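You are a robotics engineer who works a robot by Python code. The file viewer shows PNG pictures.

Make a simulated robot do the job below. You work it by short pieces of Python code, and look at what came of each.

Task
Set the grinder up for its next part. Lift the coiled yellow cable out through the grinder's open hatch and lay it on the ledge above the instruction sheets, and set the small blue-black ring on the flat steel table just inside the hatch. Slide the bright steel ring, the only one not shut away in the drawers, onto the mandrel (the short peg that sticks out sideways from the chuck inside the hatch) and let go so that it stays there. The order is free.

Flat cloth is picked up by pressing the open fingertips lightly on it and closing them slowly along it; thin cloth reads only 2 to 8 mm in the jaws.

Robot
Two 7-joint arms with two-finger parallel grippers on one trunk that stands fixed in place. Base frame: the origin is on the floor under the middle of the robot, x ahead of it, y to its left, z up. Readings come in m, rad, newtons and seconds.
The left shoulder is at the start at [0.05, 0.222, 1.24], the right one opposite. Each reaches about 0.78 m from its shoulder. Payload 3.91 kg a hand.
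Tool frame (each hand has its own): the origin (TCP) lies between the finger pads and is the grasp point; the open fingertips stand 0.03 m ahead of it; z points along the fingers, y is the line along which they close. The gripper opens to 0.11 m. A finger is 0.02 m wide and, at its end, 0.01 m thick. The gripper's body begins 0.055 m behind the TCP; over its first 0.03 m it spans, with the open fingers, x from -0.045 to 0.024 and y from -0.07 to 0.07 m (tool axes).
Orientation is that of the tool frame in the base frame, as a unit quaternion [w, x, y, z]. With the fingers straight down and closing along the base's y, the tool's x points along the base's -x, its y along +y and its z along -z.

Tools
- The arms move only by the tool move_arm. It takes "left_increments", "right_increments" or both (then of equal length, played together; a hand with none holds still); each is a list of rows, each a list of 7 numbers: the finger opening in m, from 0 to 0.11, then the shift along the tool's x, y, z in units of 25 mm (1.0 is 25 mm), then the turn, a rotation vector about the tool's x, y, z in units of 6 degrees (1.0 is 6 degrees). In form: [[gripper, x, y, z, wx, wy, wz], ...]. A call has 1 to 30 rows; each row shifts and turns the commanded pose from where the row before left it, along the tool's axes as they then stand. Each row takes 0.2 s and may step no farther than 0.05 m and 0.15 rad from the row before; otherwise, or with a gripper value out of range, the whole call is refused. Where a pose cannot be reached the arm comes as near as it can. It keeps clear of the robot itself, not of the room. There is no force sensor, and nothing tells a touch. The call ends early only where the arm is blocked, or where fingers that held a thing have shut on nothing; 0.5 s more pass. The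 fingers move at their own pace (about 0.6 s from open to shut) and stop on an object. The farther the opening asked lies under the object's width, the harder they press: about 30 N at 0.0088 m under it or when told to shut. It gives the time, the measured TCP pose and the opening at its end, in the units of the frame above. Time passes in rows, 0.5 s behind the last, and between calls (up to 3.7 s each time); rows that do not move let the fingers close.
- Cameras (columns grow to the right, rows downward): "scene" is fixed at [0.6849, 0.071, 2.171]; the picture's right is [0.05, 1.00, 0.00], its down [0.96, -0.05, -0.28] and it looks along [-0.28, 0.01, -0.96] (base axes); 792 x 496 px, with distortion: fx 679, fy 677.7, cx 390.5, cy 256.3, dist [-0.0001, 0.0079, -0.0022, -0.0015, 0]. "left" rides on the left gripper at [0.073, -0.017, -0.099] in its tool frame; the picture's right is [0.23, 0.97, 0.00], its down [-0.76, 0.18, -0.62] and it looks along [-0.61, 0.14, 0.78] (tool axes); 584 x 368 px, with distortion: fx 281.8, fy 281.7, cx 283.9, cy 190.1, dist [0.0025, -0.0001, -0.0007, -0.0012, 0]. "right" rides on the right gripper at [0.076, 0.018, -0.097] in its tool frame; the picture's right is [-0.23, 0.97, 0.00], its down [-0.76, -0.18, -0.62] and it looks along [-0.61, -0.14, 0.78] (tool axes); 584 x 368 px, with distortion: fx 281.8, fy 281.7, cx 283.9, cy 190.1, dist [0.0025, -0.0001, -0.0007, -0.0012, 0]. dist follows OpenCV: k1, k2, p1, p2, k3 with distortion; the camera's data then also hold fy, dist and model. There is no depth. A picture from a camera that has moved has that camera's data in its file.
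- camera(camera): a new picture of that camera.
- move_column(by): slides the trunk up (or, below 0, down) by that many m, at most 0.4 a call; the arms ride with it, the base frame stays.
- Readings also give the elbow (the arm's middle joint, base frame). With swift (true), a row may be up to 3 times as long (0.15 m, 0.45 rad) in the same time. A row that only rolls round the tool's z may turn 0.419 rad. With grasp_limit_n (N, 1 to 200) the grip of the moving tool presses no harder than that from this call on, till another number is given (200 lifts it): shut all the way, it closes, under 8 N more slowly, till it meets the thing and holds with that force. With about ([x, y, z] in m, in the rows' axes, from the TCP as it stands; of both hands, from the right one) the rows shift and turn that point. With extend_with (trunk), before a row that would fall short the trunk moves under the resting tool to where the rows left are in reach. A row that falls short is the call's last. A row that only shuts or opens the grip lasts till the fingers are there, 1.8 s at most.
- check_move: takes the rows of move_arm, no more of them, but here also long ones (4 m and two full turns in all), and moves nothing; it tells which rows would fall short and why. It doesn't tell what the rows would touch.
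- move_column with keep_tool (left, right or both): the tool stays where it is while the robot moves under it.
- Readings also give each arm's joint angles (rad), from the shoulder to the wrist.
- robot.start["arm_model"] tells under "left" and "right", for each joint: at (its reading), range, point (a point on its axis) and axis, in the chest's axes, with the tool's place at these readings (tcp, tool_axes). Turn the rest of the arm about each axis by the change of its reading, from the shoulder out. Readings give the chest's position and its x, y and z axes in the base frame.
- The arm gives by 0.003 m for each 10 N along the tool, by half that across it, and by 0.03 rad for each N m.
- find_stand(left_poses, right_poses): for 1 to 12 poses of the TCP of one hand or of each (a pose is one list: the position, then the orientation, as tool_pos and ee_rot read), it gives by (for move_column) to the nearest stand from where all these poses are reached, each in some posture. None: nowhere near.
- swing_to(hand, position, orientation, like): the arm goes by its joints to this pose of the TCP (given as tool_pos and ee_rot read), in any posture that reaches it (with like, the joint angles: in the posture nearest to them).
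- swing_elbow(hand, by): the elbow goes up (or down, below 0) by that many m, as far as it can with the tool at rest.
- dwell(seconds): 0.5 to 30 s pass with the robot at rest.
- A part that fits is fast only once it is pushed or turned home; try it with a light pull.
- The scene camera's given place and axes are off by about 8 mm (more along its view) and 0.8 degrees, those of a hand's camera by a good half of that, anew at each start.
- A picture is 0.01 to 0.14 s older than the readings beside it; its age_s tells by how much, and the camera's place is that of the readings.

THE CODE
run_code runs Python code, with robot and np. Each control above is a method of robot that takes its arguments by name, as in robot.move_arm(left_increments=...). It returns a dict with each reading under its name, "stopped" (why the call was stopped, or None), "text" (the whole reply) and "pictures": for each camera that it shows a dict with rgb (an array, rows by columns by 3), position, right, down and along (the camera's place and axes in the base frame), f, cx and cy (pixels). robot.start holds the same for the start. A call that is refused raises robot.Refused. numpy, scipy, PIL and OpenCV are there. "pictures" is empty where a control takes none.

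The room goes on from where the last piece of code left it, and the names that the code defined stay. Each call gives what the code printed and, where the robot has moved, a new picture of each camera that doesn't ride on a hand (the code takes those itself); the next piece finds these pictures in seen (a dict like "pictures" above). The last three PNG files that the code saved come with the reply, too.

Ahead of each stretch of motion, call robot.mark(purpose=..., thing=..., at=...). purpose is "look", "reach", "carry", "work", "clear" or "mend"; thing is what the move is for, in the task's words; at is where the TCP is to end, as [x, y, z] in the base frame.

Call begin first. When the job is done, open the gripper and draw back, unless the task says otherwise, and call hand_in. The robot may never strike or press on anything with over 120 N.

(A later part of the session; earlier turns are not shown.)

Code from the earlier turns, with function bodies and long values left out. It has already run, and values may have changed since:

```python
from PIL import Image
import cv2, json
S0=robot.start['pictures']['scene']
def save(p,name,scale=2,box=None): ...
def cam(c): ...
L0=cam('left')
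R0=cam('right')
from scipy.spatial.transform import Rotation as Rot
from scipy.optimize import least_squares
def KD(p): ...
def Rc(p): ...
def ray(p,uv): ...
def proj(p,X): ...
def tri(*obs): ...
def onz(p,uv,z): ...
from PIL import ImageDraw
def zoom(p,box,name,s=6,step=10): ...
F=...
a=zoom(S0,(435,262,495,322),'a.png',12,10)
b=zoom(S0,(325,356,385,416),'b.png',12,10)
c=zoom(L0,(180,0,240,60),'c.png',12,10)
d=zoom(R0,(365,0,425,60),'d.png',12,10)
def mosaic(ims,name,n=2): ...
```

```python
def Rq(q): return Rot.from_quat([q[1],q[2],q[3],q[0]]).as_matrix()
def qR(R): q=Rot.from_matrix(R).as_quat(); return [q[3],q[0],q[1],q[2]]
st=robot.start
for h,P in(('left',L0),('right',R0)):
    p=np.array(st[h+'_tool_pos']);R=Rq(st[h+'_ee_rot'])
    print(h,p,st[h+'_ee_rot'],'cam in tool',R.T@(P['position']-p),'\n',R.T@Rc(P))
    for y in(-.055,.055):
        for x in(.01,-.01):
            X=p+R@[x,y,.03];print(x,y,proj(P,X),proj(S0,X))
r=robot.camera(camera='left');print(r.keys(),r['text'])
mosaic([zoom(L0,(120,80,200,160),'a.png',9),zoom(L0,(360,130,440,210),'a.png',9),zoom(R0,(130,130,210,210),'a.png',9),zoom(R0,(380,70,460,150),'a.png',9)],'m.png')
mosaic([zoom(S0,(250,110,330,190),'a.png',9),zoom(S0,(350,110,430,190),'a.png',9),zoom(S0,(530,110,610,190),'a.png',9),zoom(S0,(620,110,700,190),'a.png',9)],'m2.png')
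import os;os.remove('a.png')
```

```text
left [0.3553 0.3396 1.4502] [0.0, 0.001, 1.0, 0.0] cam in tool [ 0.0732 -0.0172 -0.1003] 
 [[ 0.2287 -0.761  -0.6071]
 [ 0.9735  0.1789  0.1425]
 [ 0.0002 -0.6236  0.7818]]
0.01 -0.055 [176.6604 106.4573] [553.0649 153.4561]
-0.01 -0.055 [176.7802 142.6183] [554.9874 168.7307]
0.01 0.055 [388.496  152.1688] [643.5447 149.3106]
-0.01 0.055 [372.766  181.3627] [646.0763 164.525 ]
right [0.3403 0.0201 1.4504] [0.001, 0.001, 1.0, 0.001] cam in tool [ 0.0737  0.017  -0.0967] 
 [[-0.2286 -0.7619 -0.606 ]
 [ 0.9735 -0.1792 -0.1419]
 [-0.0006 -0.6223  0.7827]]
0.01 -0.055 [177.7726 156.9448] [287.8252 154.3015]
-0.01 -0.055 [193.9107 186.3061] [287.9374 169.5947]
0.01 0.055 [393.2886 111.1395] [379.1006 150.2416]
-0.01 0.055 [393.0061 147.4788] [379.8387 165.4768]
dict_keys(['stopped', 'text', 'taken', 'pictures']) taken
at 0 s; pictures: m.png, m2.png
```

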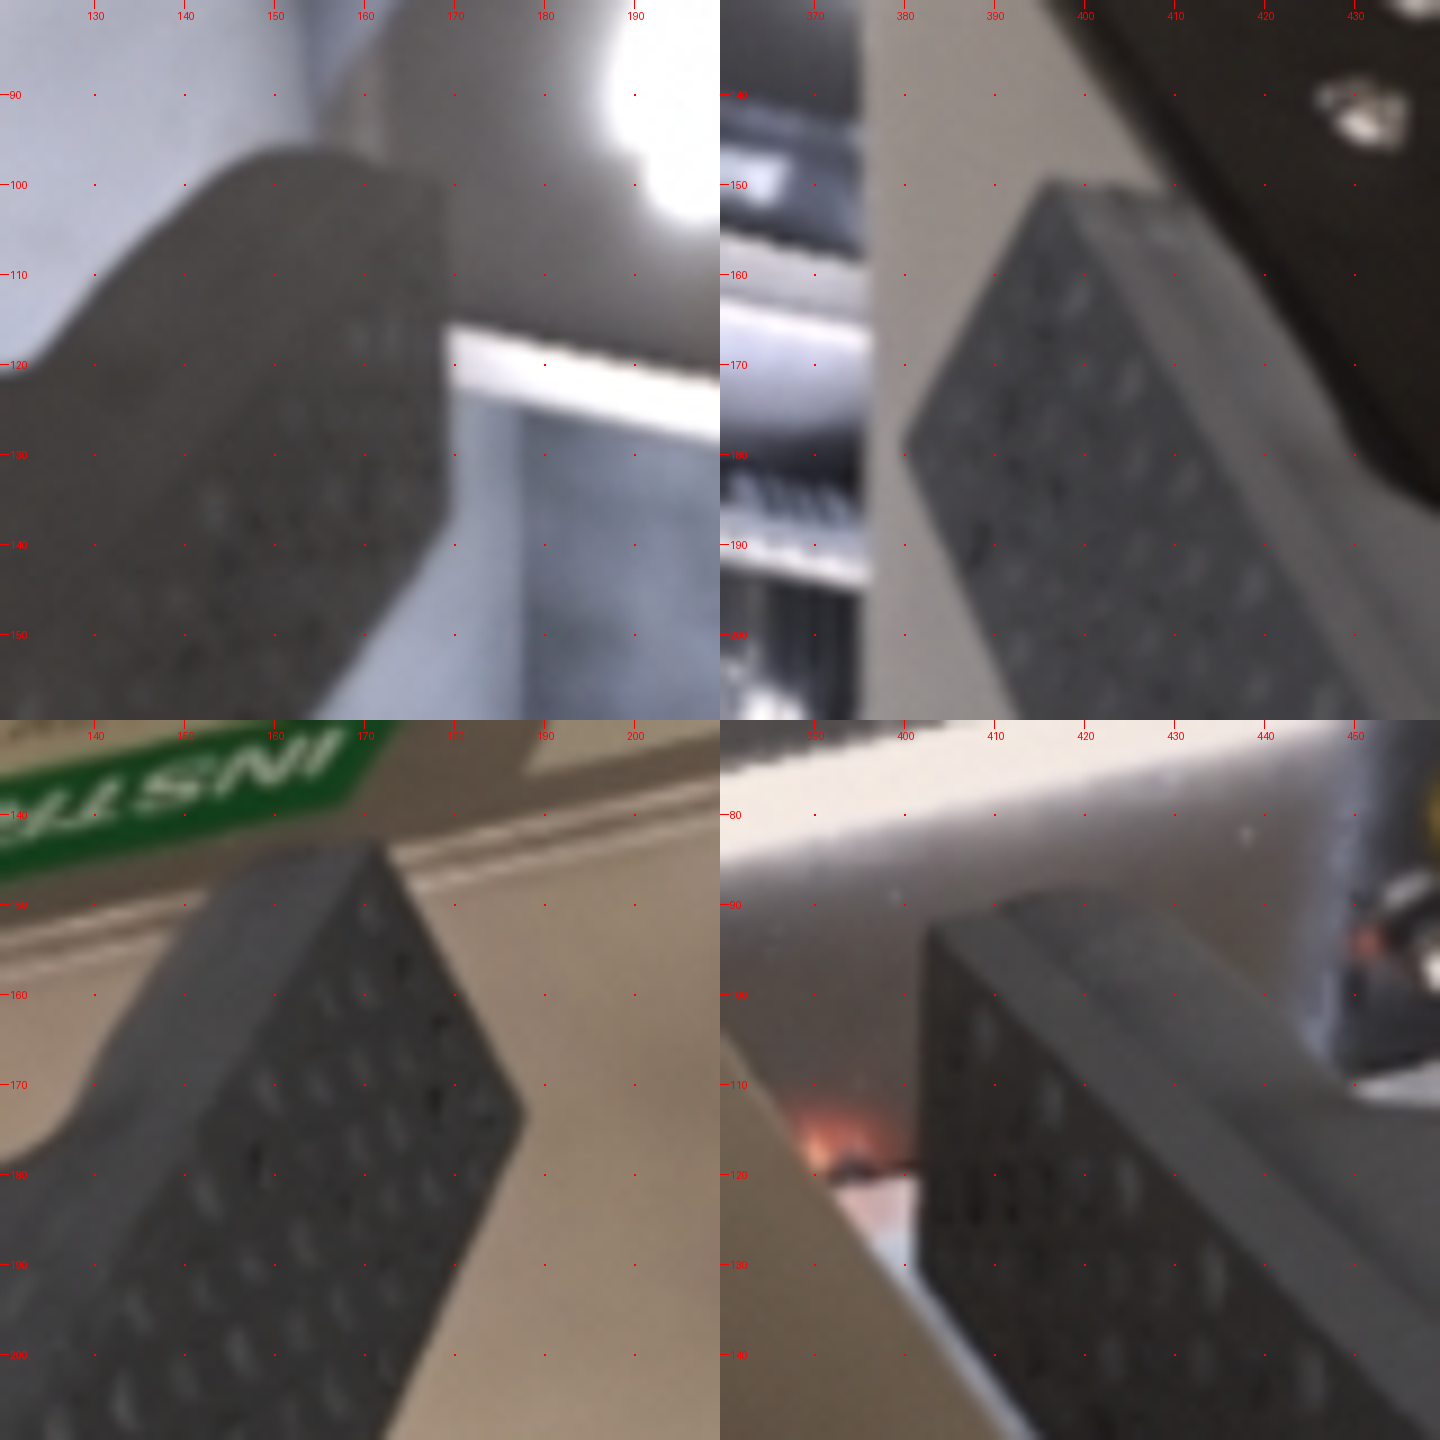

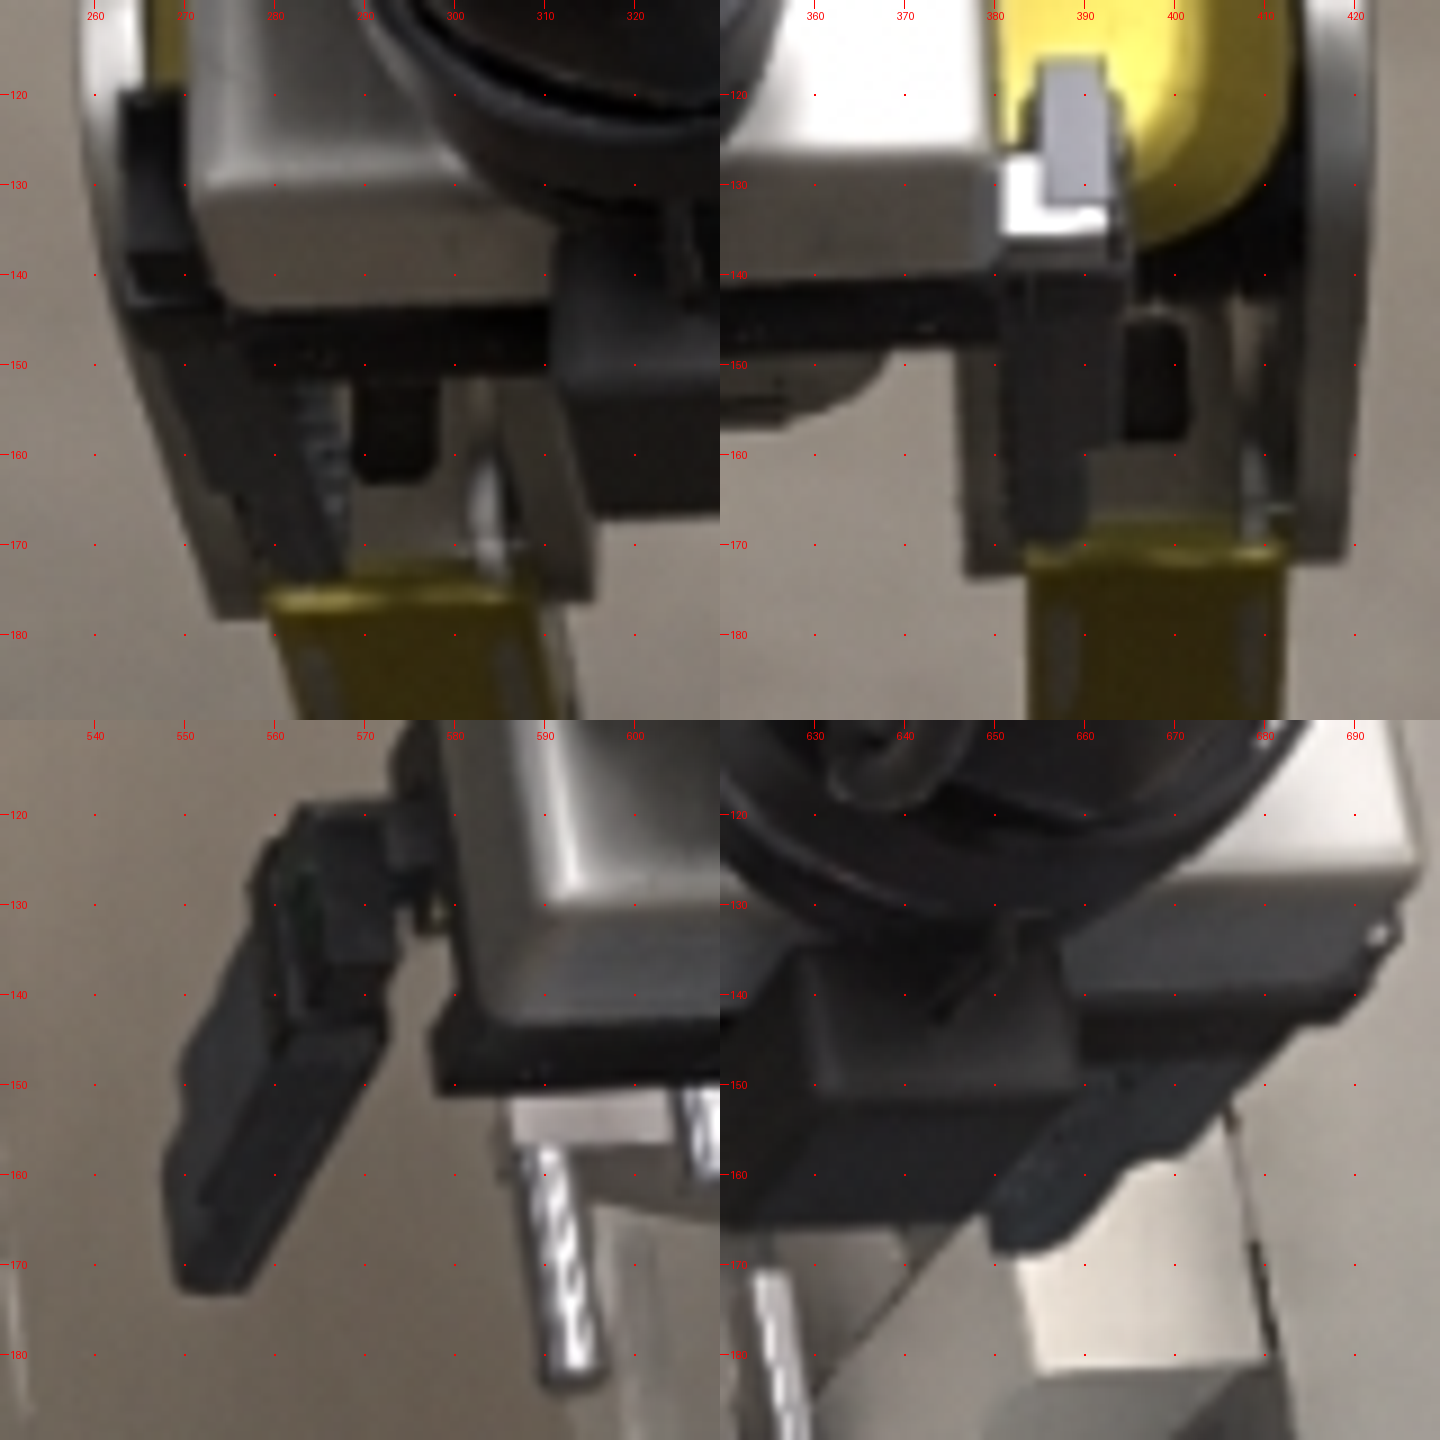

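```python
def orth(M):
    U,_,Vt=np.linalg.svd(M);return U@Vt
NOM={'left':(np.array([.073,-.017,-.0993]),orth(np.array([[.228,-.7614,-.6068],[.9737,.1785,.142],[0,-.623,.782]]))),
     'right':(np.array([.0758,.0178,-.097]),orth(np.array([[-.228,-.7614,-.6068],[.9737,-.1785,-.142],[0,-.623,.782]])))}
V={'S0':('scene',S0),'L0':('left',L0),'R0':('right',R0)}
def corr(p,c):
    q=dict(p);R=orth(Rc(p));q['position']=np.array(p['position'])+R@c[:3]
    R2=R@Rot.from_rotvec(c[3:6]).as_matrix();q['right'],q['down'],q['along']=R2.T;return q
def fproj(p,X):
    Y=(np.atleast_2d(X)-p['position'])@Rc(p);x=Y[:,0]/Y[:,2];y=Y[:,1]/Y[:,2]
    k1,k2,p1,p2,_=p['dist'];r=x*x+y*y;g=1+k1*r+k2*r*r
    return np.stack([p['f']*(x*g+2*p1*x*y+p2*(r+2*x*x))+p['cx'],p['fy']*(y*g+p1*(r+2*y*y)+2*p2*x*y)+p['cy']],1).squeeze()
def toolcam(h,c=None):
    q=dict(L0);q['position']=NOM[h][0];q['right'],q['down'],q['along']=NOM[h][1].T
    return corr(q,CAL[h] if c is None else c)
OBS={
'blue':{'S0':(463.9,287),'L0':(214.1,19.0),'R0':(397.9,14.5)},
'screwL':{'S0':(430.5,347.2),'L0':(174.2,73.6)},
'screwM':{'S0':(543.7,341.4),'L0':(275,96.6),'R0':(469,61.5)},
'plug':{'S0':(540,376.5),'L0':(261,125.3),'R0':(458.5,98)},
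'screwB':{'S0':(625.6,428),'L0':(312,168.7),'R0':(515.8,121)},
'mtip':{'S0':(624,445.6),'L0':(296.3,194.8)},
'trayNR':{'S0':(595.3,244.2),'L0':(361,15)},
'trayFR':{'S0':(600.5,286),'L0':(345.5,61)},
'tapeC':{'S0':(607.6,355.6),'L0':(319,125.75),'R0':(530,68.75)},
'wallL':{'S0':(387.3,218),'R0':(387.5,167.5)},
'wallR':{'S0':(406.3,217.3),'R0':(419.5,162)},
'ledgeC':{'S0':(386.5,245),'R0':(353,105)},
}
# finger corner observations in the hand cameras: hand, opening, sx, sy, uv
FO=[('left',.11,1,-1,(168.7,100)),('left',.11,-1,-1,(169.6,138)),('left',.11,1,1,(396,149)),('left',.11,-1,1,(379.7,178.8)),
('right',.11,1,-1,(171.7,142.5)),('right',.11,-1,-1,(188.2,173)),('right',.11,1,1,(402.4,92.3)),('right',.11,-1,1,(401,130.5))]
# finger corners in the scene camera: tool pos, tool R, opening, sx, sy, uv
pl0,Rl0=np.array([.355,.3397,1.450]),Rq(st['left_ee_rot']);pr0,Rr0=np.array([.3406,.0197,1.4503]),Rq(st['right_ee_rot'])
FS=[(pl0,Rl0,.11,-1,-1,(557,173)),(pl0,Rl0,.11,-1,1,(649.7,169.2)),(pr0,Rr0,.11,-1,-1,(288,174))]
CAL={}
def BA(show=True,extra=None):
    names=list(OBS);vs=[v for v in V if V[v][0]!='scene']
    X0=np.array([tri(*[(V[v][1],uv) for v,uv in OBS[n].items()])[0] for n in names])
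    def unpack(x):
        c={'scene':x[0:6],'left':x[6:12],'right':x[12:18]};g=x[18:21]
        vn=x[21:21+6*len(vs)].reshape(-1,6);X=x[21+6*len(vs):].reshape(-1,3)
        C={v:corr(V[v][1],c[V[v][0]]+(vn[vs.index(v)] if v in vs else 0)) for v in V}
        return c,g,vn,X,C
    def res(x):
        c,g,vn,X,C=unpack(x);r=[]
        r+=list(c['scene']/[.006,.006,.012,.01,.01,.01])
        for h in('left','right'): r+=list(c[h]/[.0035,.0035,.005,.006,.006,.006])
        r+=list(g/[.001,.001,.003]); r+=list((vn/[.0006,.0006,.0006,.0012,.0012,.0012]).ravel())
        fp=lambda w,sx,sy:np.array([sx*(.01+g[0]),sy*(w/2+g[1]),.028+g[2]])
        TC={h:toolcam(h,c[h]) for h in('left','right')}
        for h,w,sx,sy,uv in FO: r+=list((fproj(TC[h],fp(w,sx,sy))-uv)/.7)
        for p,R,w,sx,sy,uv in FS: r+=list((fproj(C['S0'],p+R@fp(w,sx,sy))-uv)/.8)
        for n,Xn in zip(names,X):
            for v,uv in OBS[n].items(): r+=list((fproj(C[v],Xn)-uv)/.6)
        if extra: r+=list(extra(dict(zip(names,X)),C))
        return np.array(r)
    s=least_squares(res,np.r_[np.zeros(21+6*len(vs)),X0.ravel()],x_scale=.001,loss='soft_l1',f_scale=2)
    c,g,vn,X,C=unpack(s.x);sd=np.sqrt(np.diag(np.linalg.inv(s.jac.T@s.jac)))
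    CAL.update(c);global CV,PT,G
    CV=C;PT=dict(zip(names,X));G=g
    if show:
        print('cost',s.cost,c,'finger',g+[.01,0,.028],sd[:21])
        for k,(n,Xn) in enumerate(zip(names,X)): print(n,Xn,sd[21+6*len(vs)+3*k:][:3],{v:list(np.round(fproj(C[v],Xn)-uv,1).tolist()) for v,uv in OBS[n].items()})
BA()
S=CV['S0']
for n,uv,z in [('steel',(353,385.6),1.265),('wallfarL',(398,427.5),PT['wallL'][2]),('wallfarR',(416.5,426.7),PT['wallL'][2]),('topedge',(300,433.5),PT['wallL'][2]),('topedge',(0,450),PT['wallL'][2]),('ledge front',(76,260),PT['ledgeC'][2]),('redplate',(191,309),1.25),('redplate',(190,346),1.25),('redplate',(126,348),1.25),('box',(357,459),1.40),('box',(435,455),1.40),('door',(721,226),1.3),('door',(776,495),1.3),('door',(721,226),1.37),('door',(776,495),1.37)]: print(n,onz(S,uv,z))
zoom(L0,(340,0,584,300),'l.png',5,20);zoom(S0,(580,150,792,400),'s.png',5,20)
```

```text
cost 11.011573172484193 {'scene': array([-0.0056, -0.0026,  0.0021,  0.0041,  0.0036, -0.0009]), 'left': array([ 0.0003,  0.0021,  0.0046, -0.0015, -0.0047,  0.0002]), 'right': array([-0.0018,  0.0092,  0.0064,  0.0006,  0.0078, -0.0007])} finger [0.0097 0.0014 0.0288] [0.0033 0.0041 0.0033 0.0048 0.0038 0.0025 0.0007 0.0016 0.0021 0.004  0.0042 0.0027 0.0006 0.0016 0.0021 0.0041 0.0034 0.0025 0.0002 0.0005 0.0024]
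blue [0.3888 0.2185 0.9692] [0.0018 0.0016 0.0056] {'S0': [-0.2, -0.1], 'L0': [0.1, 0.2], 'R0': [-0.0, -0.1]}
screwL [0.4974 0.1502 0.9767] [0.002  0.0018 0.0055] {'S0': [0.1, 0.1], 'L0': [-0.1, -0.1]}
screwM [0.4974 0.351  0.9765] [0.002  0.0021 0.0056] {'S0': [-0.1, 0.1], 'L0': [-0.0, -0.0], 'R0': [0.1, -0.1]}
plug [0.56   0.3341 0.9913] [0.0021 0.002  0.0054] {'S0': [-0.2, 0.0], 'L0': [0.0, 0.2], 'R0': [0.1, -0.2]}
screwB [0.6533 0.4756 0.9732] [0.0026 0.0028 0.0059] {'S0': [0.1, 0.1], 'L0': [-0.3, -0.3], 'R0': [0.2, -0.0]}
mtip [0.6819 0.4421 1.0508] [0.0024 0.0024 0.0051] {'S0': [-0.1, 0.0], 'L0': [0.2, 0.1]}
trayNR [0.3235 0.4657 0.9818] [0.0019 0.0032 0.0082] {'S0': [0.1, 0.0], 'L0': [-0.1, -0.1]}
trayFR [0.4008 0.4678 0.9729] [0.0019 0.003  0.0073] {'S0': [0.4, 0.0], 'L0': [-0.3, -0.2]}
tapeC [0.5303 0.4545 0.9958] [0.0021 0.0026 0.0055] {'S0': [-0.1, -0.2], 'L0': [0.3, 0.0], 'R0': [-0.1, 0.2]}
wallL [0.3991 0.0794 1.3869] [0.0008 0.0007 0.0026] {'S0': [0.4, -0.1], 'R0': [-0.2, 0.1]}
wallR [0.3997 0.1012 1.3866] [0.0008 0.0007 0.0026] {'S0': [-0.8, 0.3], 'R0': [0.4, -0.1]}
ledgeC [0.3987 0.078  1.2758] [0.0009 0.0008 0.0031] {'S0': [0.2, -0.0], 'R0': [-0.1, 0.0]}
steel [0.5874 0.0244 1.265 ]
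wallfarL [0.6491 0.0786 1.3869]
wallfarR [0.6493 0.0994 1.3869]
topedge [ 0.6501 -0.0309  1.3869]
topedge [ 0.6511 -0.3613  1.3869]
ledge front [ 0.3997 -0.3469  1.2758]
redplate [ 0.4701 -0.1956  1.25  ]
redplate [ 0.5215 -0.1953  1.25  ]
redplate [ 0.52   -0.2816  1.25  ]
box [0.6807 0.0321 1.4   ]
box [0.6809 0.1171 1.4   ]
door [0.4023 0.5328 1.3   ]
door [0.7491 0.5344 1.3   ]
door [0.4248 0.4952 1.37  ]
door [0.7436 0.4967 1.37  ]
at 0 s; pictures: l.png, s.png
```

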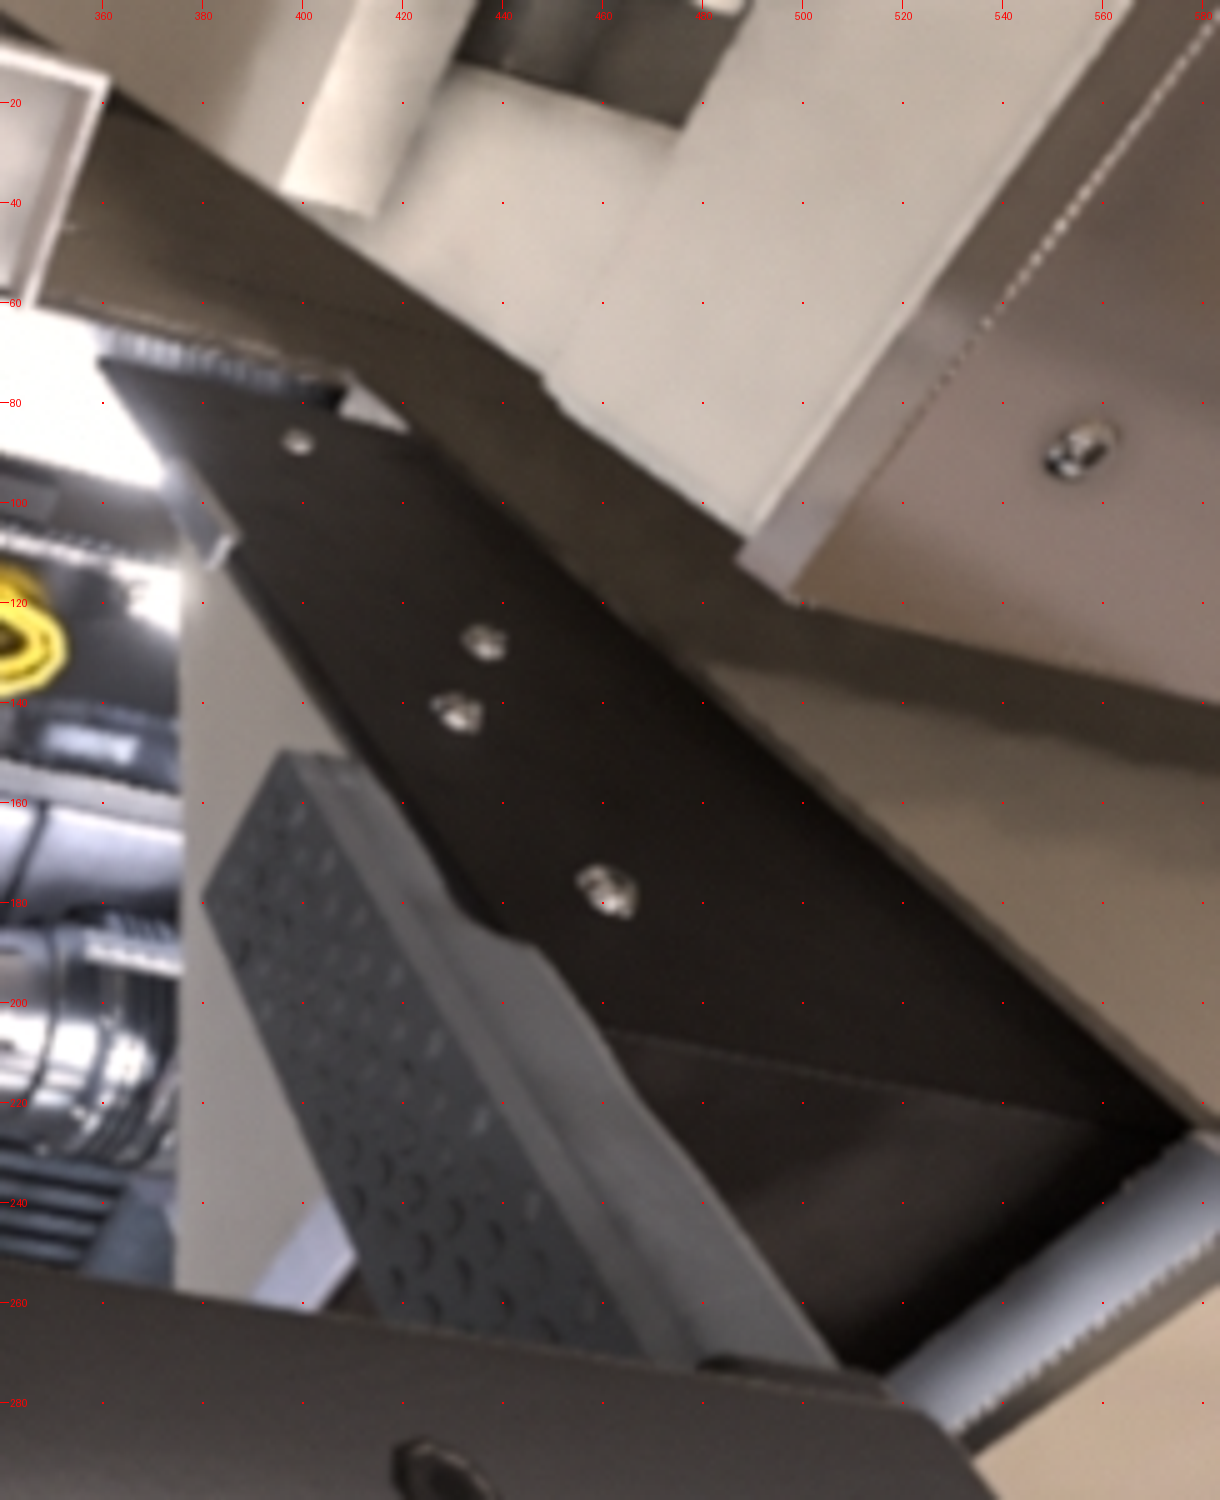

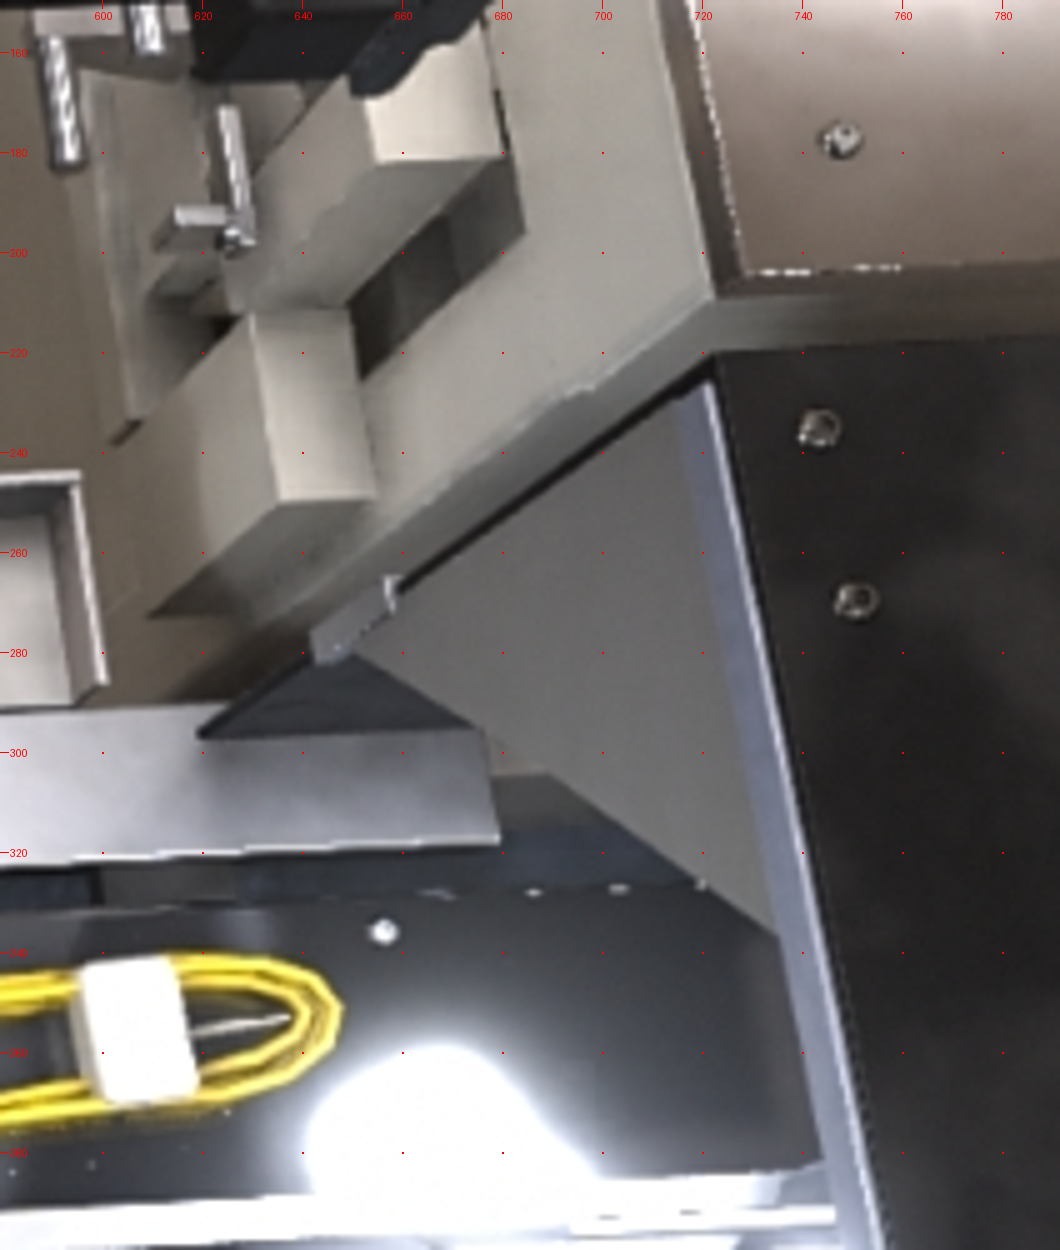

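```python
def onp(p,uv,ax,val):
    o,d=ray(p,uv);return o+d*(val-o[ax])/d[ax]
S=CV['S0'];Lc=CV['L0'];Rcam=CV['R0']
for uv in[(215,250),(215,82),(230,118),(60,170)]: print('floor',uv,onz(S,uv,0))
for z in(1.1,1.3,1.5,1.7): print(z,'bar',onz(S,(82,255),z),onz(S,(95,0),z),'post',onz(S,(40,0),z))
print('R fence post',onp(Rcam,(20,135),0,.39),onp(Rcam,(185,20),0,.39),onp(Rcam,(0,118),0,.39))
print('door',tri((S,(619.5,296.5)),(Lc,(359,72))),tri((S,(658,265)),(Lc,(386,108))),onp(S,(721,226),0,.412))
for uv in[(650,281),(735,337),(721,226),(776,495)]: print('gusset',onp(S,uv,1,.515))
for z in(.95,1.05,1.15): print(z,'guard',onz(Lc,(180,171),z),onz(Lc,(220,178),z),'wheel',onz(Lc,(228,188),z),onz(Rcam,(421,178),z),'nozzle',onz(S,(539,484),z),onz(S,(560,473),z))
AM=st['arm_model']
def fk(h,q,cz=1.2394):
    m=AM[h];R=np.eye(3);t=np.zeros(3);pts=[]
    for i in range(7):
        p=np.array(m['point'][i]);a=np.array(m['axis'][i]);a=a/np.linalg.norm(a)
        pts.append(R@p+t)
        Ri=Rot.from_rotvec(a*(q[i]-m['at'][i])).as_matrix();t=t+R@(p-Ri@p);R=R@Ri
    o=np.array([0,0,cz])
    return R@m['tcp']+t+o,R@orth(np.array(m['tool_axes']).T),np.array(pts)+o
def ik(h,p,R,q0,cz=1.2394,w=.01):
    rg=np.array(AM[h]['range']);q0=np.clip(q0,rg[:,0]+1e-4,rg[:,1]-1e-4)
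    def f(q):
        P,Q,_=fk(h,q,cz);return np.r_[(P-p)*3,Rot.from_matrix(R.T@Q).as_rotvec(),w*(q-q0)]
    s=least_squares(f,q0,bounds=(rg[:,0],rg[:,1]));return s.x,np.linalg.norm(s.fun[:3])/3,np.linalg.norm(s.fun[3:6])
def Rtool(head,tilt=0,side=0):
    # tool x heads at 'head' deg; fingers tilt toward tool x by 'tilt', toward tool y by 'side'
    return Rot.from_euler('z',head,degrees=True).as_matrix()@np.diag([1.,-1,-1])@Rot.from_euler('YX',[tilt,-side],degrees=True).as_matrix()
print(Rtool(180),Rtool(0,30))
def sim(h,q,way,n=8):
    p,R,_=fk(h,q)
    for name,p2,R2 in way:
        rv=Rot.from_matrix(R.T@R2).as_rotvec();e=0
        for s in np.linspace(0,1,n+1)[1:]:
            q,e1,e2=ik(h,p+(np.array(p2)-p)*s,R@Rot.from_rotvec(rv*s).as_matrix(),q);e=max(e,e1,e2/3)
        p,R=np.array(p2),R2;pts=fk(h,q)[2]
        print(name,'q',np.round(q,2),'err %.4f'%e,'elb',np.round(pts[3],3),'wr',np.round(pts[5],3))
    return q
def Rmand(al,dn):
    al,dn=np.radians([al,dn]);y=np.array([0,1.,0]);u=np.array([np.cos(dn),0,-np.sin(dn)])
    z=np.cos(al)*y+np.sin(al)*u;x=-np.sin(al)*y+np.cos(al)*u;return np.array([x,np.cross(z,x),z]).T
sim('left',np.array(st['left_joint angles']),[('b0',[.389,.22,1.1],Rtool(90,10)),('b',[.389,.218,.985],Rtool(90,0)),('bp',[.54,.22,1.01],Rtool(90,0)),('c0',[.53,.40,1.1],Rtool(93,25)),('c',[.53,.445,1.01],Rtool(93,25)),('up',[.48,.31,1.45],Rtool(60,25)),('ov',[.5,-.06,1.45],Rtool(20,25)),('led',[.54,-.07,1.305],Rtool(20,25)),('s0',[.55,.01,1.38],Rtool(20,32)),('s',[.58,.022,1.305],Rtool(20,32)),('s1',[.53,.01,1.45],Rtool(20,32)),('s2',[.56,.3,1.45],Rtool(20,40)),('m0',[.62,.36,1.2],Rmand(32,35)),('m',[.675,.44,1.055],Rmand(32,35))])
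sim('right',np.array(st['right_joint angles']),[('park',[.30,-.2,1.47],Rtool(200,-20))])
```

```text
floor (215, 250) [-0.0153 -0.4773  0.    ]
floor (215, 82) [-0.6505 -0.4908  0.    ]
floor (230, 118) [-0.5037 -0.4349  0.    ]
floor (60, 170) [-0.3308 -1.0158  0.    ]
1.1 bar [ 0.3362 -0.4189  1.1   ] [-0.1559 -0.4322  1.1   ] post [-0.1601 -0.5325  1.1   ]
1.3 bar [ 0.4007 -0.3283  1.3   ] [ 0.0007 -0.3391  1.3   ] post [-0.0028 -0.4207  1.3   ]
1.5 bar [ 0.4653 -0.2377  1.5   ] [ 0.1572 -0.246   1.5   ] post [ 0.1546 -0.3088  1.5   ]
1.7 bar [ 0.5299 -0.1471  1.7   ] [ 0.3138 -0.153   1.7   ] post [ 0.312 -0.197  1.7  ]
R fence post [ 0.39  -0.42   1.137] [ 0.39   -0.5409 -0.279 ] [ 0.39   -0.6     0.9822]
door (array([0.418 , 0.5064, 0.9542]), [array([ 0.4, -0. ]), array([-0.3, -0.2])]) (array([0.4131, 0.5035, 1.1501]), [array([ 0.7, -0.1]), array([-0.7, -0.2])]) [0.412  0.5166 1.3302]
gusset [0.4214 0.515  1.0792]
gusset [0.5564 0.515  1.314 ]
gusset [0.413  0.515  1.3332]
gusset [0.7463 0.515  1.336 ]
0.95 guard [0.7528 0.1534 0.95  ] [0.7519 0.2558 0.95  ] wheel [0.7807 0.2797 0.95  ] [0.7861 0.2923 0.95  ] nozzle [0.7374 0.3215 0.95  ] [0.7214 0.3596 0.95  ]
1.05 guard [0.6749 0.1818 1.05  ] [0.6741 0.2671 1.05  ] wheel [0.6981 0.287  1.05  ] [0.7009 0.2489 1.05  ] nozzle [0.7328 0.3006 1.05  ] [0.7181 0.3355 1.05  ]
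1.15 guard [0.5969 0.2103 1.15  ] [0.5963 0.2785 1.15  ] wheel [0.6154 0.2944 1.15  ] [0.6157 0.2056 1.15  ] nozzle [0.7282 0.2796 1.15  ] [0.7149 0.3114 1.15  ]
[[-1.  0.  0.]
 [ 0.  1.  0.]
 [ 0.  0. -1.]] [[ 0.866  0.     0.5  ]
 [ 0.    -1.     0.   ]
 [ 0.5    0.    -0.866]]
b0 q [ 2.46 -0.4   2.57  1.88  0.73  0.96  0.81] err 0.0763 elb [0.239 0.116 1.444] wr [0.419 0.283 1.293]
b q [ 2.14 -0.4   2.57  1.91  1.2   0.85  0.48] err 0.0739 elb [0.293 0.116 1.375] wr [0.408 0.286 1.171]
bp q [ 2.   -0.4   2.55  1.29  0.86  1.01  1.09] err 0.0489 elb [0.31  0.118 1.341] wr [0.54 0.22 1.2 ]
c0 q [ 2.01 -0.31  2.22  1.27  0.59  1.01  1.07] err 0.0000 elb [0.316 0.147 1.351] wr [0.534 0.32  1.272]
c q [ 1.82 -0.17  2.25  1.19  0.63  0.85  1.06] err 0.0000 elb [0.34  0.188 1.301] wr [0.534 0.365 1.182]
up q [ 2.62 -0.31  2.26  0.88  0.41  1.66  0.55] err 0.0000 elb [0.205 0.147 1.483] wr [0.44  0.24  1.622]
ov q [ 2.39 -0.4   2.57  0.03  0.7   1.93  0.72] err 0.0649 elb [0.253 0.116 1.43 ] wr [ 0.428 -0.002  1.627]
led q [ 2.11 -0.4   2.57  0.03  0.63  1.74  0.71] err 0.0869 elb [0.298 0.116 1.367] wr [ 0.52  -0.002  1.509]
s0 q [ 2.23 -0.4   2.57  0.03  0.5   1.76  0.67] err 0.0799 elb [0.281 0.116 1.396] wr [ 0.485 -0.002  1.563]
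s q [ 2.07 -0.4   2.57  0.03  0.43  1.63  0.69] err 0.0392 elb [0.303 0.116 1.357] wr [ 0.53  -0.002  1.49 ]
s1 q [ 2.35 -0.4   2.57  0.03  0.53  1.84  0.66] err 0.0371 elb [0.259 0.116 1.424] wr [ 0.439 -0.002  1.616]
s2 q [2.32 0.06 2.47 0.03 0.44 1.67 0.18] err 0.0407 elb [0.278 0.252 1.429] wr [0.485 0.262 1.63 ]
m0 q [ 1.62 -0.08  1.98  0.03 -0.06  1.3  -0.71] err 0.0752 elb [0.348 0.217 1.246] wr [0.634 0.186 1.264]
m q [ 1.35  0.08  1.91  0.03 -0.1   0.98 -0.47] err 0.0709 elb [0.336 0.265 1.168] wr [0.618 0.278 1.108]
park q [ 2.93  0.72 -1.9   1.53 -0.74  1.89 -2.6 ] err 0.0000 elb [ 0.106 -0.405  1.469] wr [ 0.239 -0.222  1.649]
at 0 s; pictures: none, as the robot has not moved
```

```python
print('panel corner',tri((S,(722,208)),(Lc,(487,111))),tri((S,(748,177.5)),(Lc,(555,89.5))),tri((S,(609,273)),(Lc,(395.5,38))))
def _rot(a,t):
    K=np.array([[0,-a[2],a[1]],[a[2],0,-a[0]],[-a[1],a[0],0]]);return np.eye(3)+np.sin(t)*K+(1-np.cos(t))*K@K
_M={h:(np.array(m['point']),np.array(m['axis'])/np.linalg.norm(m['axis'],axis=1)[:,None],np.array(m['at']),np.array(m['tcp']),orth(np.array(m['tool_axes']).T),np.array(m['range'])) for h,m in AM.items()}
def fk(h,q,cz=1.2394,J=False):
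    P,A,at,tcp,TA,_=_M[h];R=np.eye(3);t=np.array([0,0,cz]);pts=[];ax=[]
    for i in range(7):
        pts.append(R@P[i]+t);ax.append(R@A[i]);Ri=_rot(A[i],q[i]-at[i]);t=t+R@(P[i]-Ri@P[i]);R=R@Ri
    p=R@tcp+t;pts=np.array(pts)
    if J: ax=np.array(ax);return p,R@TA,pts,np.r_[np.cross(ax,p-pts).T,ax.T]
    return p,R@TA,pts
def ik2(h,p,R,q,cz=1.2394,fix=None,it=60):
    q=np.array(q,float)
    for _ in range(it):
        P,Q,_,J=fk(h,q,cz,True);e=np.r_[(p-P)*3,Rot.from_matrix(R@Q.T).as_rotvec()];J[:3]*=3
        if np.linalg.norm(e)<1e-4:break
        if fix is not None:J[:,fix]=0
        d=J.T@np.linalg.solve(J@J.T+1e-3*np.eye(6),e);q+=d/max(1,np.abs(d).max()/.4);q[3]=max(q[3],.05)
    return q,np.linalg.norm(e)
wrap=lambda a:(a+np.pi)%(2*np.pi)-np.pi
def sols(h,p,R,j3,cz=1.2394):
    for seed in([1,.3,j3,1.2,-j3,-1.3,0],[1,.3,j3,1.2,-j3,-1.3,2],[1,.3,j3,1.2,-j3,-1.3,-2]):
        q,e=ik2(h,np.array(p),R,seed,cz,2)
        if e<1e-3:break
    else: return None
    q=wrap(q);q2=q.copy();q2[4]+=np.pi;q2[5]*=-1;q2[6]+=np.pi;q2=wrap(q2)
    return (q,q2) if q[5]<0 else (q2,q)
def marg(h,q): rg=_M[h][5];return min((q-rg[:,0]).min(),(rg[:,1]-q).min())
WAY=[('b0',[.389,.24,1.1],Rtool(90,0)),('b',[.389,.218,.985],Rtool(90,0)),('bp',[.54,.22,1.01],Rtool(90,0)),('c',[.53,.445,1.01],Rtool(93,25)),('up',[.46,.31,1.45],Rtool(60,25)),('ov',[.46,.05,1.45],Rtool(20,25)),('led',[.53,-.05,1.305],Rtool(20,25)),('s',[.58,.022,1.305],Rtool(15,32)),('s1',[.5,.02,1.44],Rtool(15,45)),('m0',[.62,.36,1.2],Rmand(32,35)),('m',[.675,.44,1.055],Rmand(32,35)),('m2',[.675,.44,1.055],Rmand(35,20))]
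for n,p,R in WAY:
    print(n,'wrist dist %.3f'%np.linalg.norm(p-.19*R[:,2]-[.05,.222,1.24]))
    for j3 in(0,-.7,-1.4,-2.1):
        s=sols('left',p,R,j3)
        if s: print('  ',np.round(s[0],2),'%.2f'%marg('left',s[0]),np.round(s[1][4:],2),'%.2f'%marg('left',s[1]),np.round(fk('left',s[0])[2][3],2))
print([np.linalg.norm(np.diff(fk('left',[1,0,0,j,0,0,0])[2][[1,5]],axis=0)) for j in(.035,.3,.6)])
```

```text
panel corner (array([0.3592, 0.5662, 1.2523]), [array([ 0.7, -0.4]), array([-1.2, -0. ])]) (array([0.3209, 0.6025, 1.2697]), [array([ 0.4, -0.4]), array([-1. ,  0.1])]) (array([0.3525, 0.5432, 0.8948]), [array([14.7, -3.1]), array([-13.7,  -3. ])])
b0 wrist dist 0.343
   [ 0.73  0.09  0.    2.03  0.19 -2.75 -1.46] -0.74 [-2.95  2.75  1.68] -0.74 [0.26 0.25 1.03]
   [ 1.02  0.84 -0.7   2.03  1.42 -2.11 -0.59] -0.10 [-1.72  2.11  2.56] -0.10 [0.23 0.44 1.14]
   [ 1.58  1.04 -1.4   2.03  1.65 -1.73 -0.57] 0.28 [-1.49  1.73  2.57] 0.28 [0.22 0.47 1.24]
   [ 2.16  0.98 -2.1   2.03  1.84 -1.41 -0.63] 0.47 [-1.3   1.41  2.51] 0.47 [0.21 0.46 1.33]
b wrist dist 0.345
   [ 0.4  -0.02  0.    2.02 -0.03 -2.42 -1.59] -0.41 [3.11 2.42 1.56] -0.41 [0.18 0.22 0.97]
   [ 0.69  0.76 -0.7   2.02  1.08 -1.96 -0.68] 0.05 [-2.07  1.96  2.46] 0.05 [0.21 0.42 1.08]
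   [ 1.24  0.97 -1.4   2.02  1.36 -1.56 -0.53] 0.45 [-1.78  1.56  2.61] 0.39 [0.23 0.46 1.18]
   [ 1.82  0.9  -2.1   2.02  1.57 -1.21 -0.49] 0.47 [-1.58  1.21  2.65] 0.35 [0.24 0.45 1.28]
bp wrist dist 0.492
   [ 0.86 -0.01  0.    1.29 -0.   -2.15 -1.57] -0.14 [3.14 2.15 1.57] -0.28 [0.29 0.22 1.06]
   [ 1.02  0.44 -0.7   1.29  0.88 -1.94 -1.07] 0.07 [-2.26  1.94  2.07] 0.07 [0.29 0.34 1.11]
   [ 1.39  0.62 -1.4   1.29  1.41 -1.59 -0.92] 0.42 [-1.73  1.59  2.23] 0.42 [0.3  0.38 1.2 ]
   [ 1.79  0.56 -2.1   1.29  1.88 -1.24 -0.94] 0.47 [-1.26  1.24  2.2 ] 0.47 [0.31 0.37 1.29]
c wrist dist 0.508
   [ 0.84  0.34  0.    1.19 -0.22 -1.96 -1.86] 0.05 [2.92 1.96 1.28] -0.06 [0.27 0.32 1.07]
   [ 1.    0.72 -0.7   1.19  0.55 -1.89 -1.43] 0.11 [-2.6   1.89  1.71] 0.11 [0.25 0.41 1.13]
   [ 1.36  0.86 -1.4   1.19  1.03 -1.68 -1.22] 0.33 [-2.11  1.68  1.93] 0.33 [0.25 0.44 1.2 ]
   [ 1.75  0.81 -2.1   1.19  1.43 -1.42 -1.13] 0.47 [-1.71  1.42  2.02] 0.47 [0.27 0.43 1.27]
up wrist dist 0.532
   [ 1.88  0.04  0.    1.   -0.69 -2.52 -2.77] -0.52 [2.45 2.52 0.37] -0.52 [0.33 0.23 1.35]
   [ 2.    0.37 -0.7   1.    0.52 -2.56 -2.12] -0.55 [-2.62  2.56  1.02] -0.55 [0.3  0.32 1.37]
   [ 2.29  0.52 -1.4   1.    1.31 -2.31 -1.83] -0.30 [-1.83  2.31  1.31] -0.30 [0.25 0.35 1.42]
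   [ 2.61  0.47 -2.1   1.    1.85 -2.01 -1.84] -0.00 [-1.29  2.01  1.31] -0.00 [0.2  0.34 1.47]
ov wrist dist 0.546
   [ 1.95 -0.41  0.    0.89 -0.24 -2.47 -2.59] -0.47 [2.91 2.47 0.55] -0.47 [0.3  0.1  1.36]
   [ 2.07 -0.11 -0.7   0.89  0.86 -2.37 -2.1 ] -0.36 [-2.28  2.37  1.04] -0.36 [0.3  0.18 1.39]
   [ 2.35  0.05 -1.4   0.89  1.64 -2.05 -1.97] -0.05 [-1.5   2.05  1.17] -0.05 [0.26 0.22 1.45]
   [ 2.65 -0.   -2.1   0.89  2.29 -1.75 -2.1 ] 0.25 [-0.85  1.75  1.04] 0.25 [0.2 0.2 1.5]
led wrist dist 0.556
   [ 1.64 -0.62  0.    0.78 -0.37 -2.12 -2.41] -0.22 [2.77 2.12 0.73] -0.22 [0.29 0.05 1.28]
   [ 1.76 -0.34 -0.7   0.78  0.56 -2.09 -2.06] -0.09 [-2.58  2.09  1.08] -0.09 [0.32 0.11 1.31]
   [ 2.03 -0.19 -1.4   0.78  1.4  -1.83 -1.87] 0.17 [-1.74  1.83  1.27] 0.17 [0.31 0.15 1.37]
   [ 2.33 -0.24 -2.1   0.78  2.15 -1.53 -1.93] 0.16 [-0.99  1.53  1.21] 0.16 [0.26 0.13 1.43]
s wrist dist 0.538
   [ 1.53 -0.49  0.    0.96 -0.43 -2.02 -2.68] -0.09 [2.71 2.02 0.46] -0.09 [0.31 0.08 1.25]
   [ 1.66 -0.15 -0.7   0.96  0.48 -2.01 -2.26] -0.00 [-2.66  2.01  0.88] -0.00 [0.34 0.17 1.28]
   [ 1.97  0.03 -1.4   0.96  1.27 -1.73 -2.02] 0.28 [-1.87  1.73  1.12] 0.28 [0.32 0.21 1.36]
   [ 2.31 -0.03 -2.1   0.96  1.97 -1.37 -2.03] 0.37 [-1.18  1.37  1.11] 0.37 [0.28 0.2  1.43]
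s1 wrist dist 0.520
   [ 1.76 -0.56  0.    1.1  -0.56 -2.18 -2.78] -0.17 [2.58 2.18 0.36] -0.17 [0.29 0.06 1.31]
   [ 1.92 -0.15 -0.7   1.1   0.51 -2.19 -2.23] -0.19 [-2.63  2.19  0.91] -0.19 [0.32 0.16 1.35]
   [ 2.28  0.06 -1.4   1.1   1.34 -1.85 -1.95] 0.16 [-1.8   1.85  1.19] 0.16 [0.27 0.22 1.44]
   [ 2.67 -0.01 -2.1   1.1   2.02 -1.44 -1.99] 0.29 [-1.12  1.44  1.15] 0.29 [0.19 0.2  1.5 ]
m0 wrist dist 0.488
   [ 0.96 -0.06  0.    1.31 -1.09 -1.45  1.8 ] 0.34 [ 2.06  1.45 -1.35] 0.34 [0.31 0.2  1.09]
   [ 1.13  0.4  -0.7   1.31 -0.41 -1.79  2.16] 0.21 [ 2.73  1.79 -0.98] 0.13 [0.31 0.33 1.13]
   [ 1.51  0.59 -1.4   1.31  0.2  -1.83  2.57] 0.17 [-2.94  1.83 -0.58] -0.08 [0.31 0.37 1.23]
   [ 1.92  0.53 -2.1   1.31  0.73 -1.67  2.9 ] 0.11 [-2.41  1.67 -0.25] 0.34 [0.3  0.36 1.32]
m wrist dist 0.560
   [ 0.97  0.11  0.    0.75 -1.08 -1.1   2.26] 0.51 [ 2.07  1.1  -0.88] 0.51 [0.31 0.25 1.09]
   [ 1.06  0.35 -0.7   0.75 -0.47 -1.29  2.46] 0.54 [ 2.67  1.29 -0.68] 0.19 [0.31 0.31 1.11]
   [ 1.28  0.46 -1.4   0.75  0.08 -1.34  2.71] 0.30 [-3.07  1.34 -0.44] -0.20 [0.31 0.34 1.16]
   [ 1.52  0.42 -2.1   0.75  0.61 -1.26  2.93] 0.07 [-2.54  1.26 -0.21] 0.33 [0.33 0.33 1.22]
m2 wrist dist 0.547
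   [ 0.86  0.13  0.    0.88 -1.12 -0.98  2.49] 0.51 [ 2.02  0.98 -0.65] 0.53 [0.29 0.26 1.06]
   [ 0.97  0.41 -0.7   0.88 -0.56 -1.21  2.73] 0.27 [ 2.58  1.21 -0.41] 0.28 [0.29 0.33 1.09]
   [ 1.22  0.54 -1.4   0.88 -0.07 -1.3   3.  ] -0.00 [ 3.07  1.3  -0.14] -0.21 [0.3  0.36 1.15]
   [ 1.51  0.5  -2.1   0.88  0.4  -1.25 -3.01] -0.01 [-2.74  1.25  0.13] 0.12 [0.32 0.35 1.21]
[np.float64(0.5861395662123456), np.float64(0.5849403028449356), np.float64(0.5712192754026446)]
at 0 s; pictures: none, as the robot has not moved
```

```python
from scipy.spatial.transform import Slerp
CUR={'left':(pl0.copy(),Rl0.copy()),'right':(pr0.copy(),Rr0.copy())}
GR={'left':.11,'right':.11}
def torows(p,R,poses):
    rows=[]
    for p2,R2,g in poses:
        p2=np.array(p2,float)
        rows.append([float(g)]+list(map(float,R.T@(p2-p)/.025))+list(map(float,np.degrees(Rot.from_matrix(R.T@R2).as_rotvec())/6)));p,R=p2,R2
    return rows
def chk(h,poses):
    r=robot.check_move(**{h+'_increments':torows(*CUR[h],poses)});print(r['text']);return r
r=chk('left',[(p,R,.11) for n,p,R in WAY[:2]]);print(r.keys())
r=chk('left',[(p,R,.11) for n,p,R in WAY[3:8]])
r=chk('left',[([.52,.4,1.2],Rtool(180,-80),.11),([.52,.3,1.15],Rtool(180,-30),.11),([.45,.1,1.15],Rtool(180,-30),.11),([.389,.218,.985],Rtool(90,0),.11)])
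r=chk('right',[([.28,-.13,1.45],Rtool(200,-20),.11)])
```

```text
left hand would fall short: row 1, 2 (row 1: the arm would meet the robot's body; short by 0.164 m and 0.698 rad; another posture of the arm reaches the last pose; with extend_with the robot looks for a place from which the rows are in reach)
dict_keys(['stopped', 'text', 'left hand would fall short', 'pictures'])
left hand would fall short: row 3, 4, 5 (row 3: the arm would meet the robot's body; short by 0.196 m and 0.524 rad; another posture of the arm reaches the last pose; with extend_with the robot looks for a place from which the rows are in reach)
left hand would fall short: row 3, 4 (row 3: the arm would meet the robot's body; short by 0.211 m and 0.0 rad; another posture of the arm reaches the last pose; with extend_with the robot looks for a place from which the rows are in reach)
right hand would fall short: row 1 (row 1: the arm would meet the robot's body; short by 0.097 m and 0.297 rad; another posture of the arm reaches the last pose; with extend_with the robot looks for a place from which the rows are in reach)
at 0 s; pictures: scene
```

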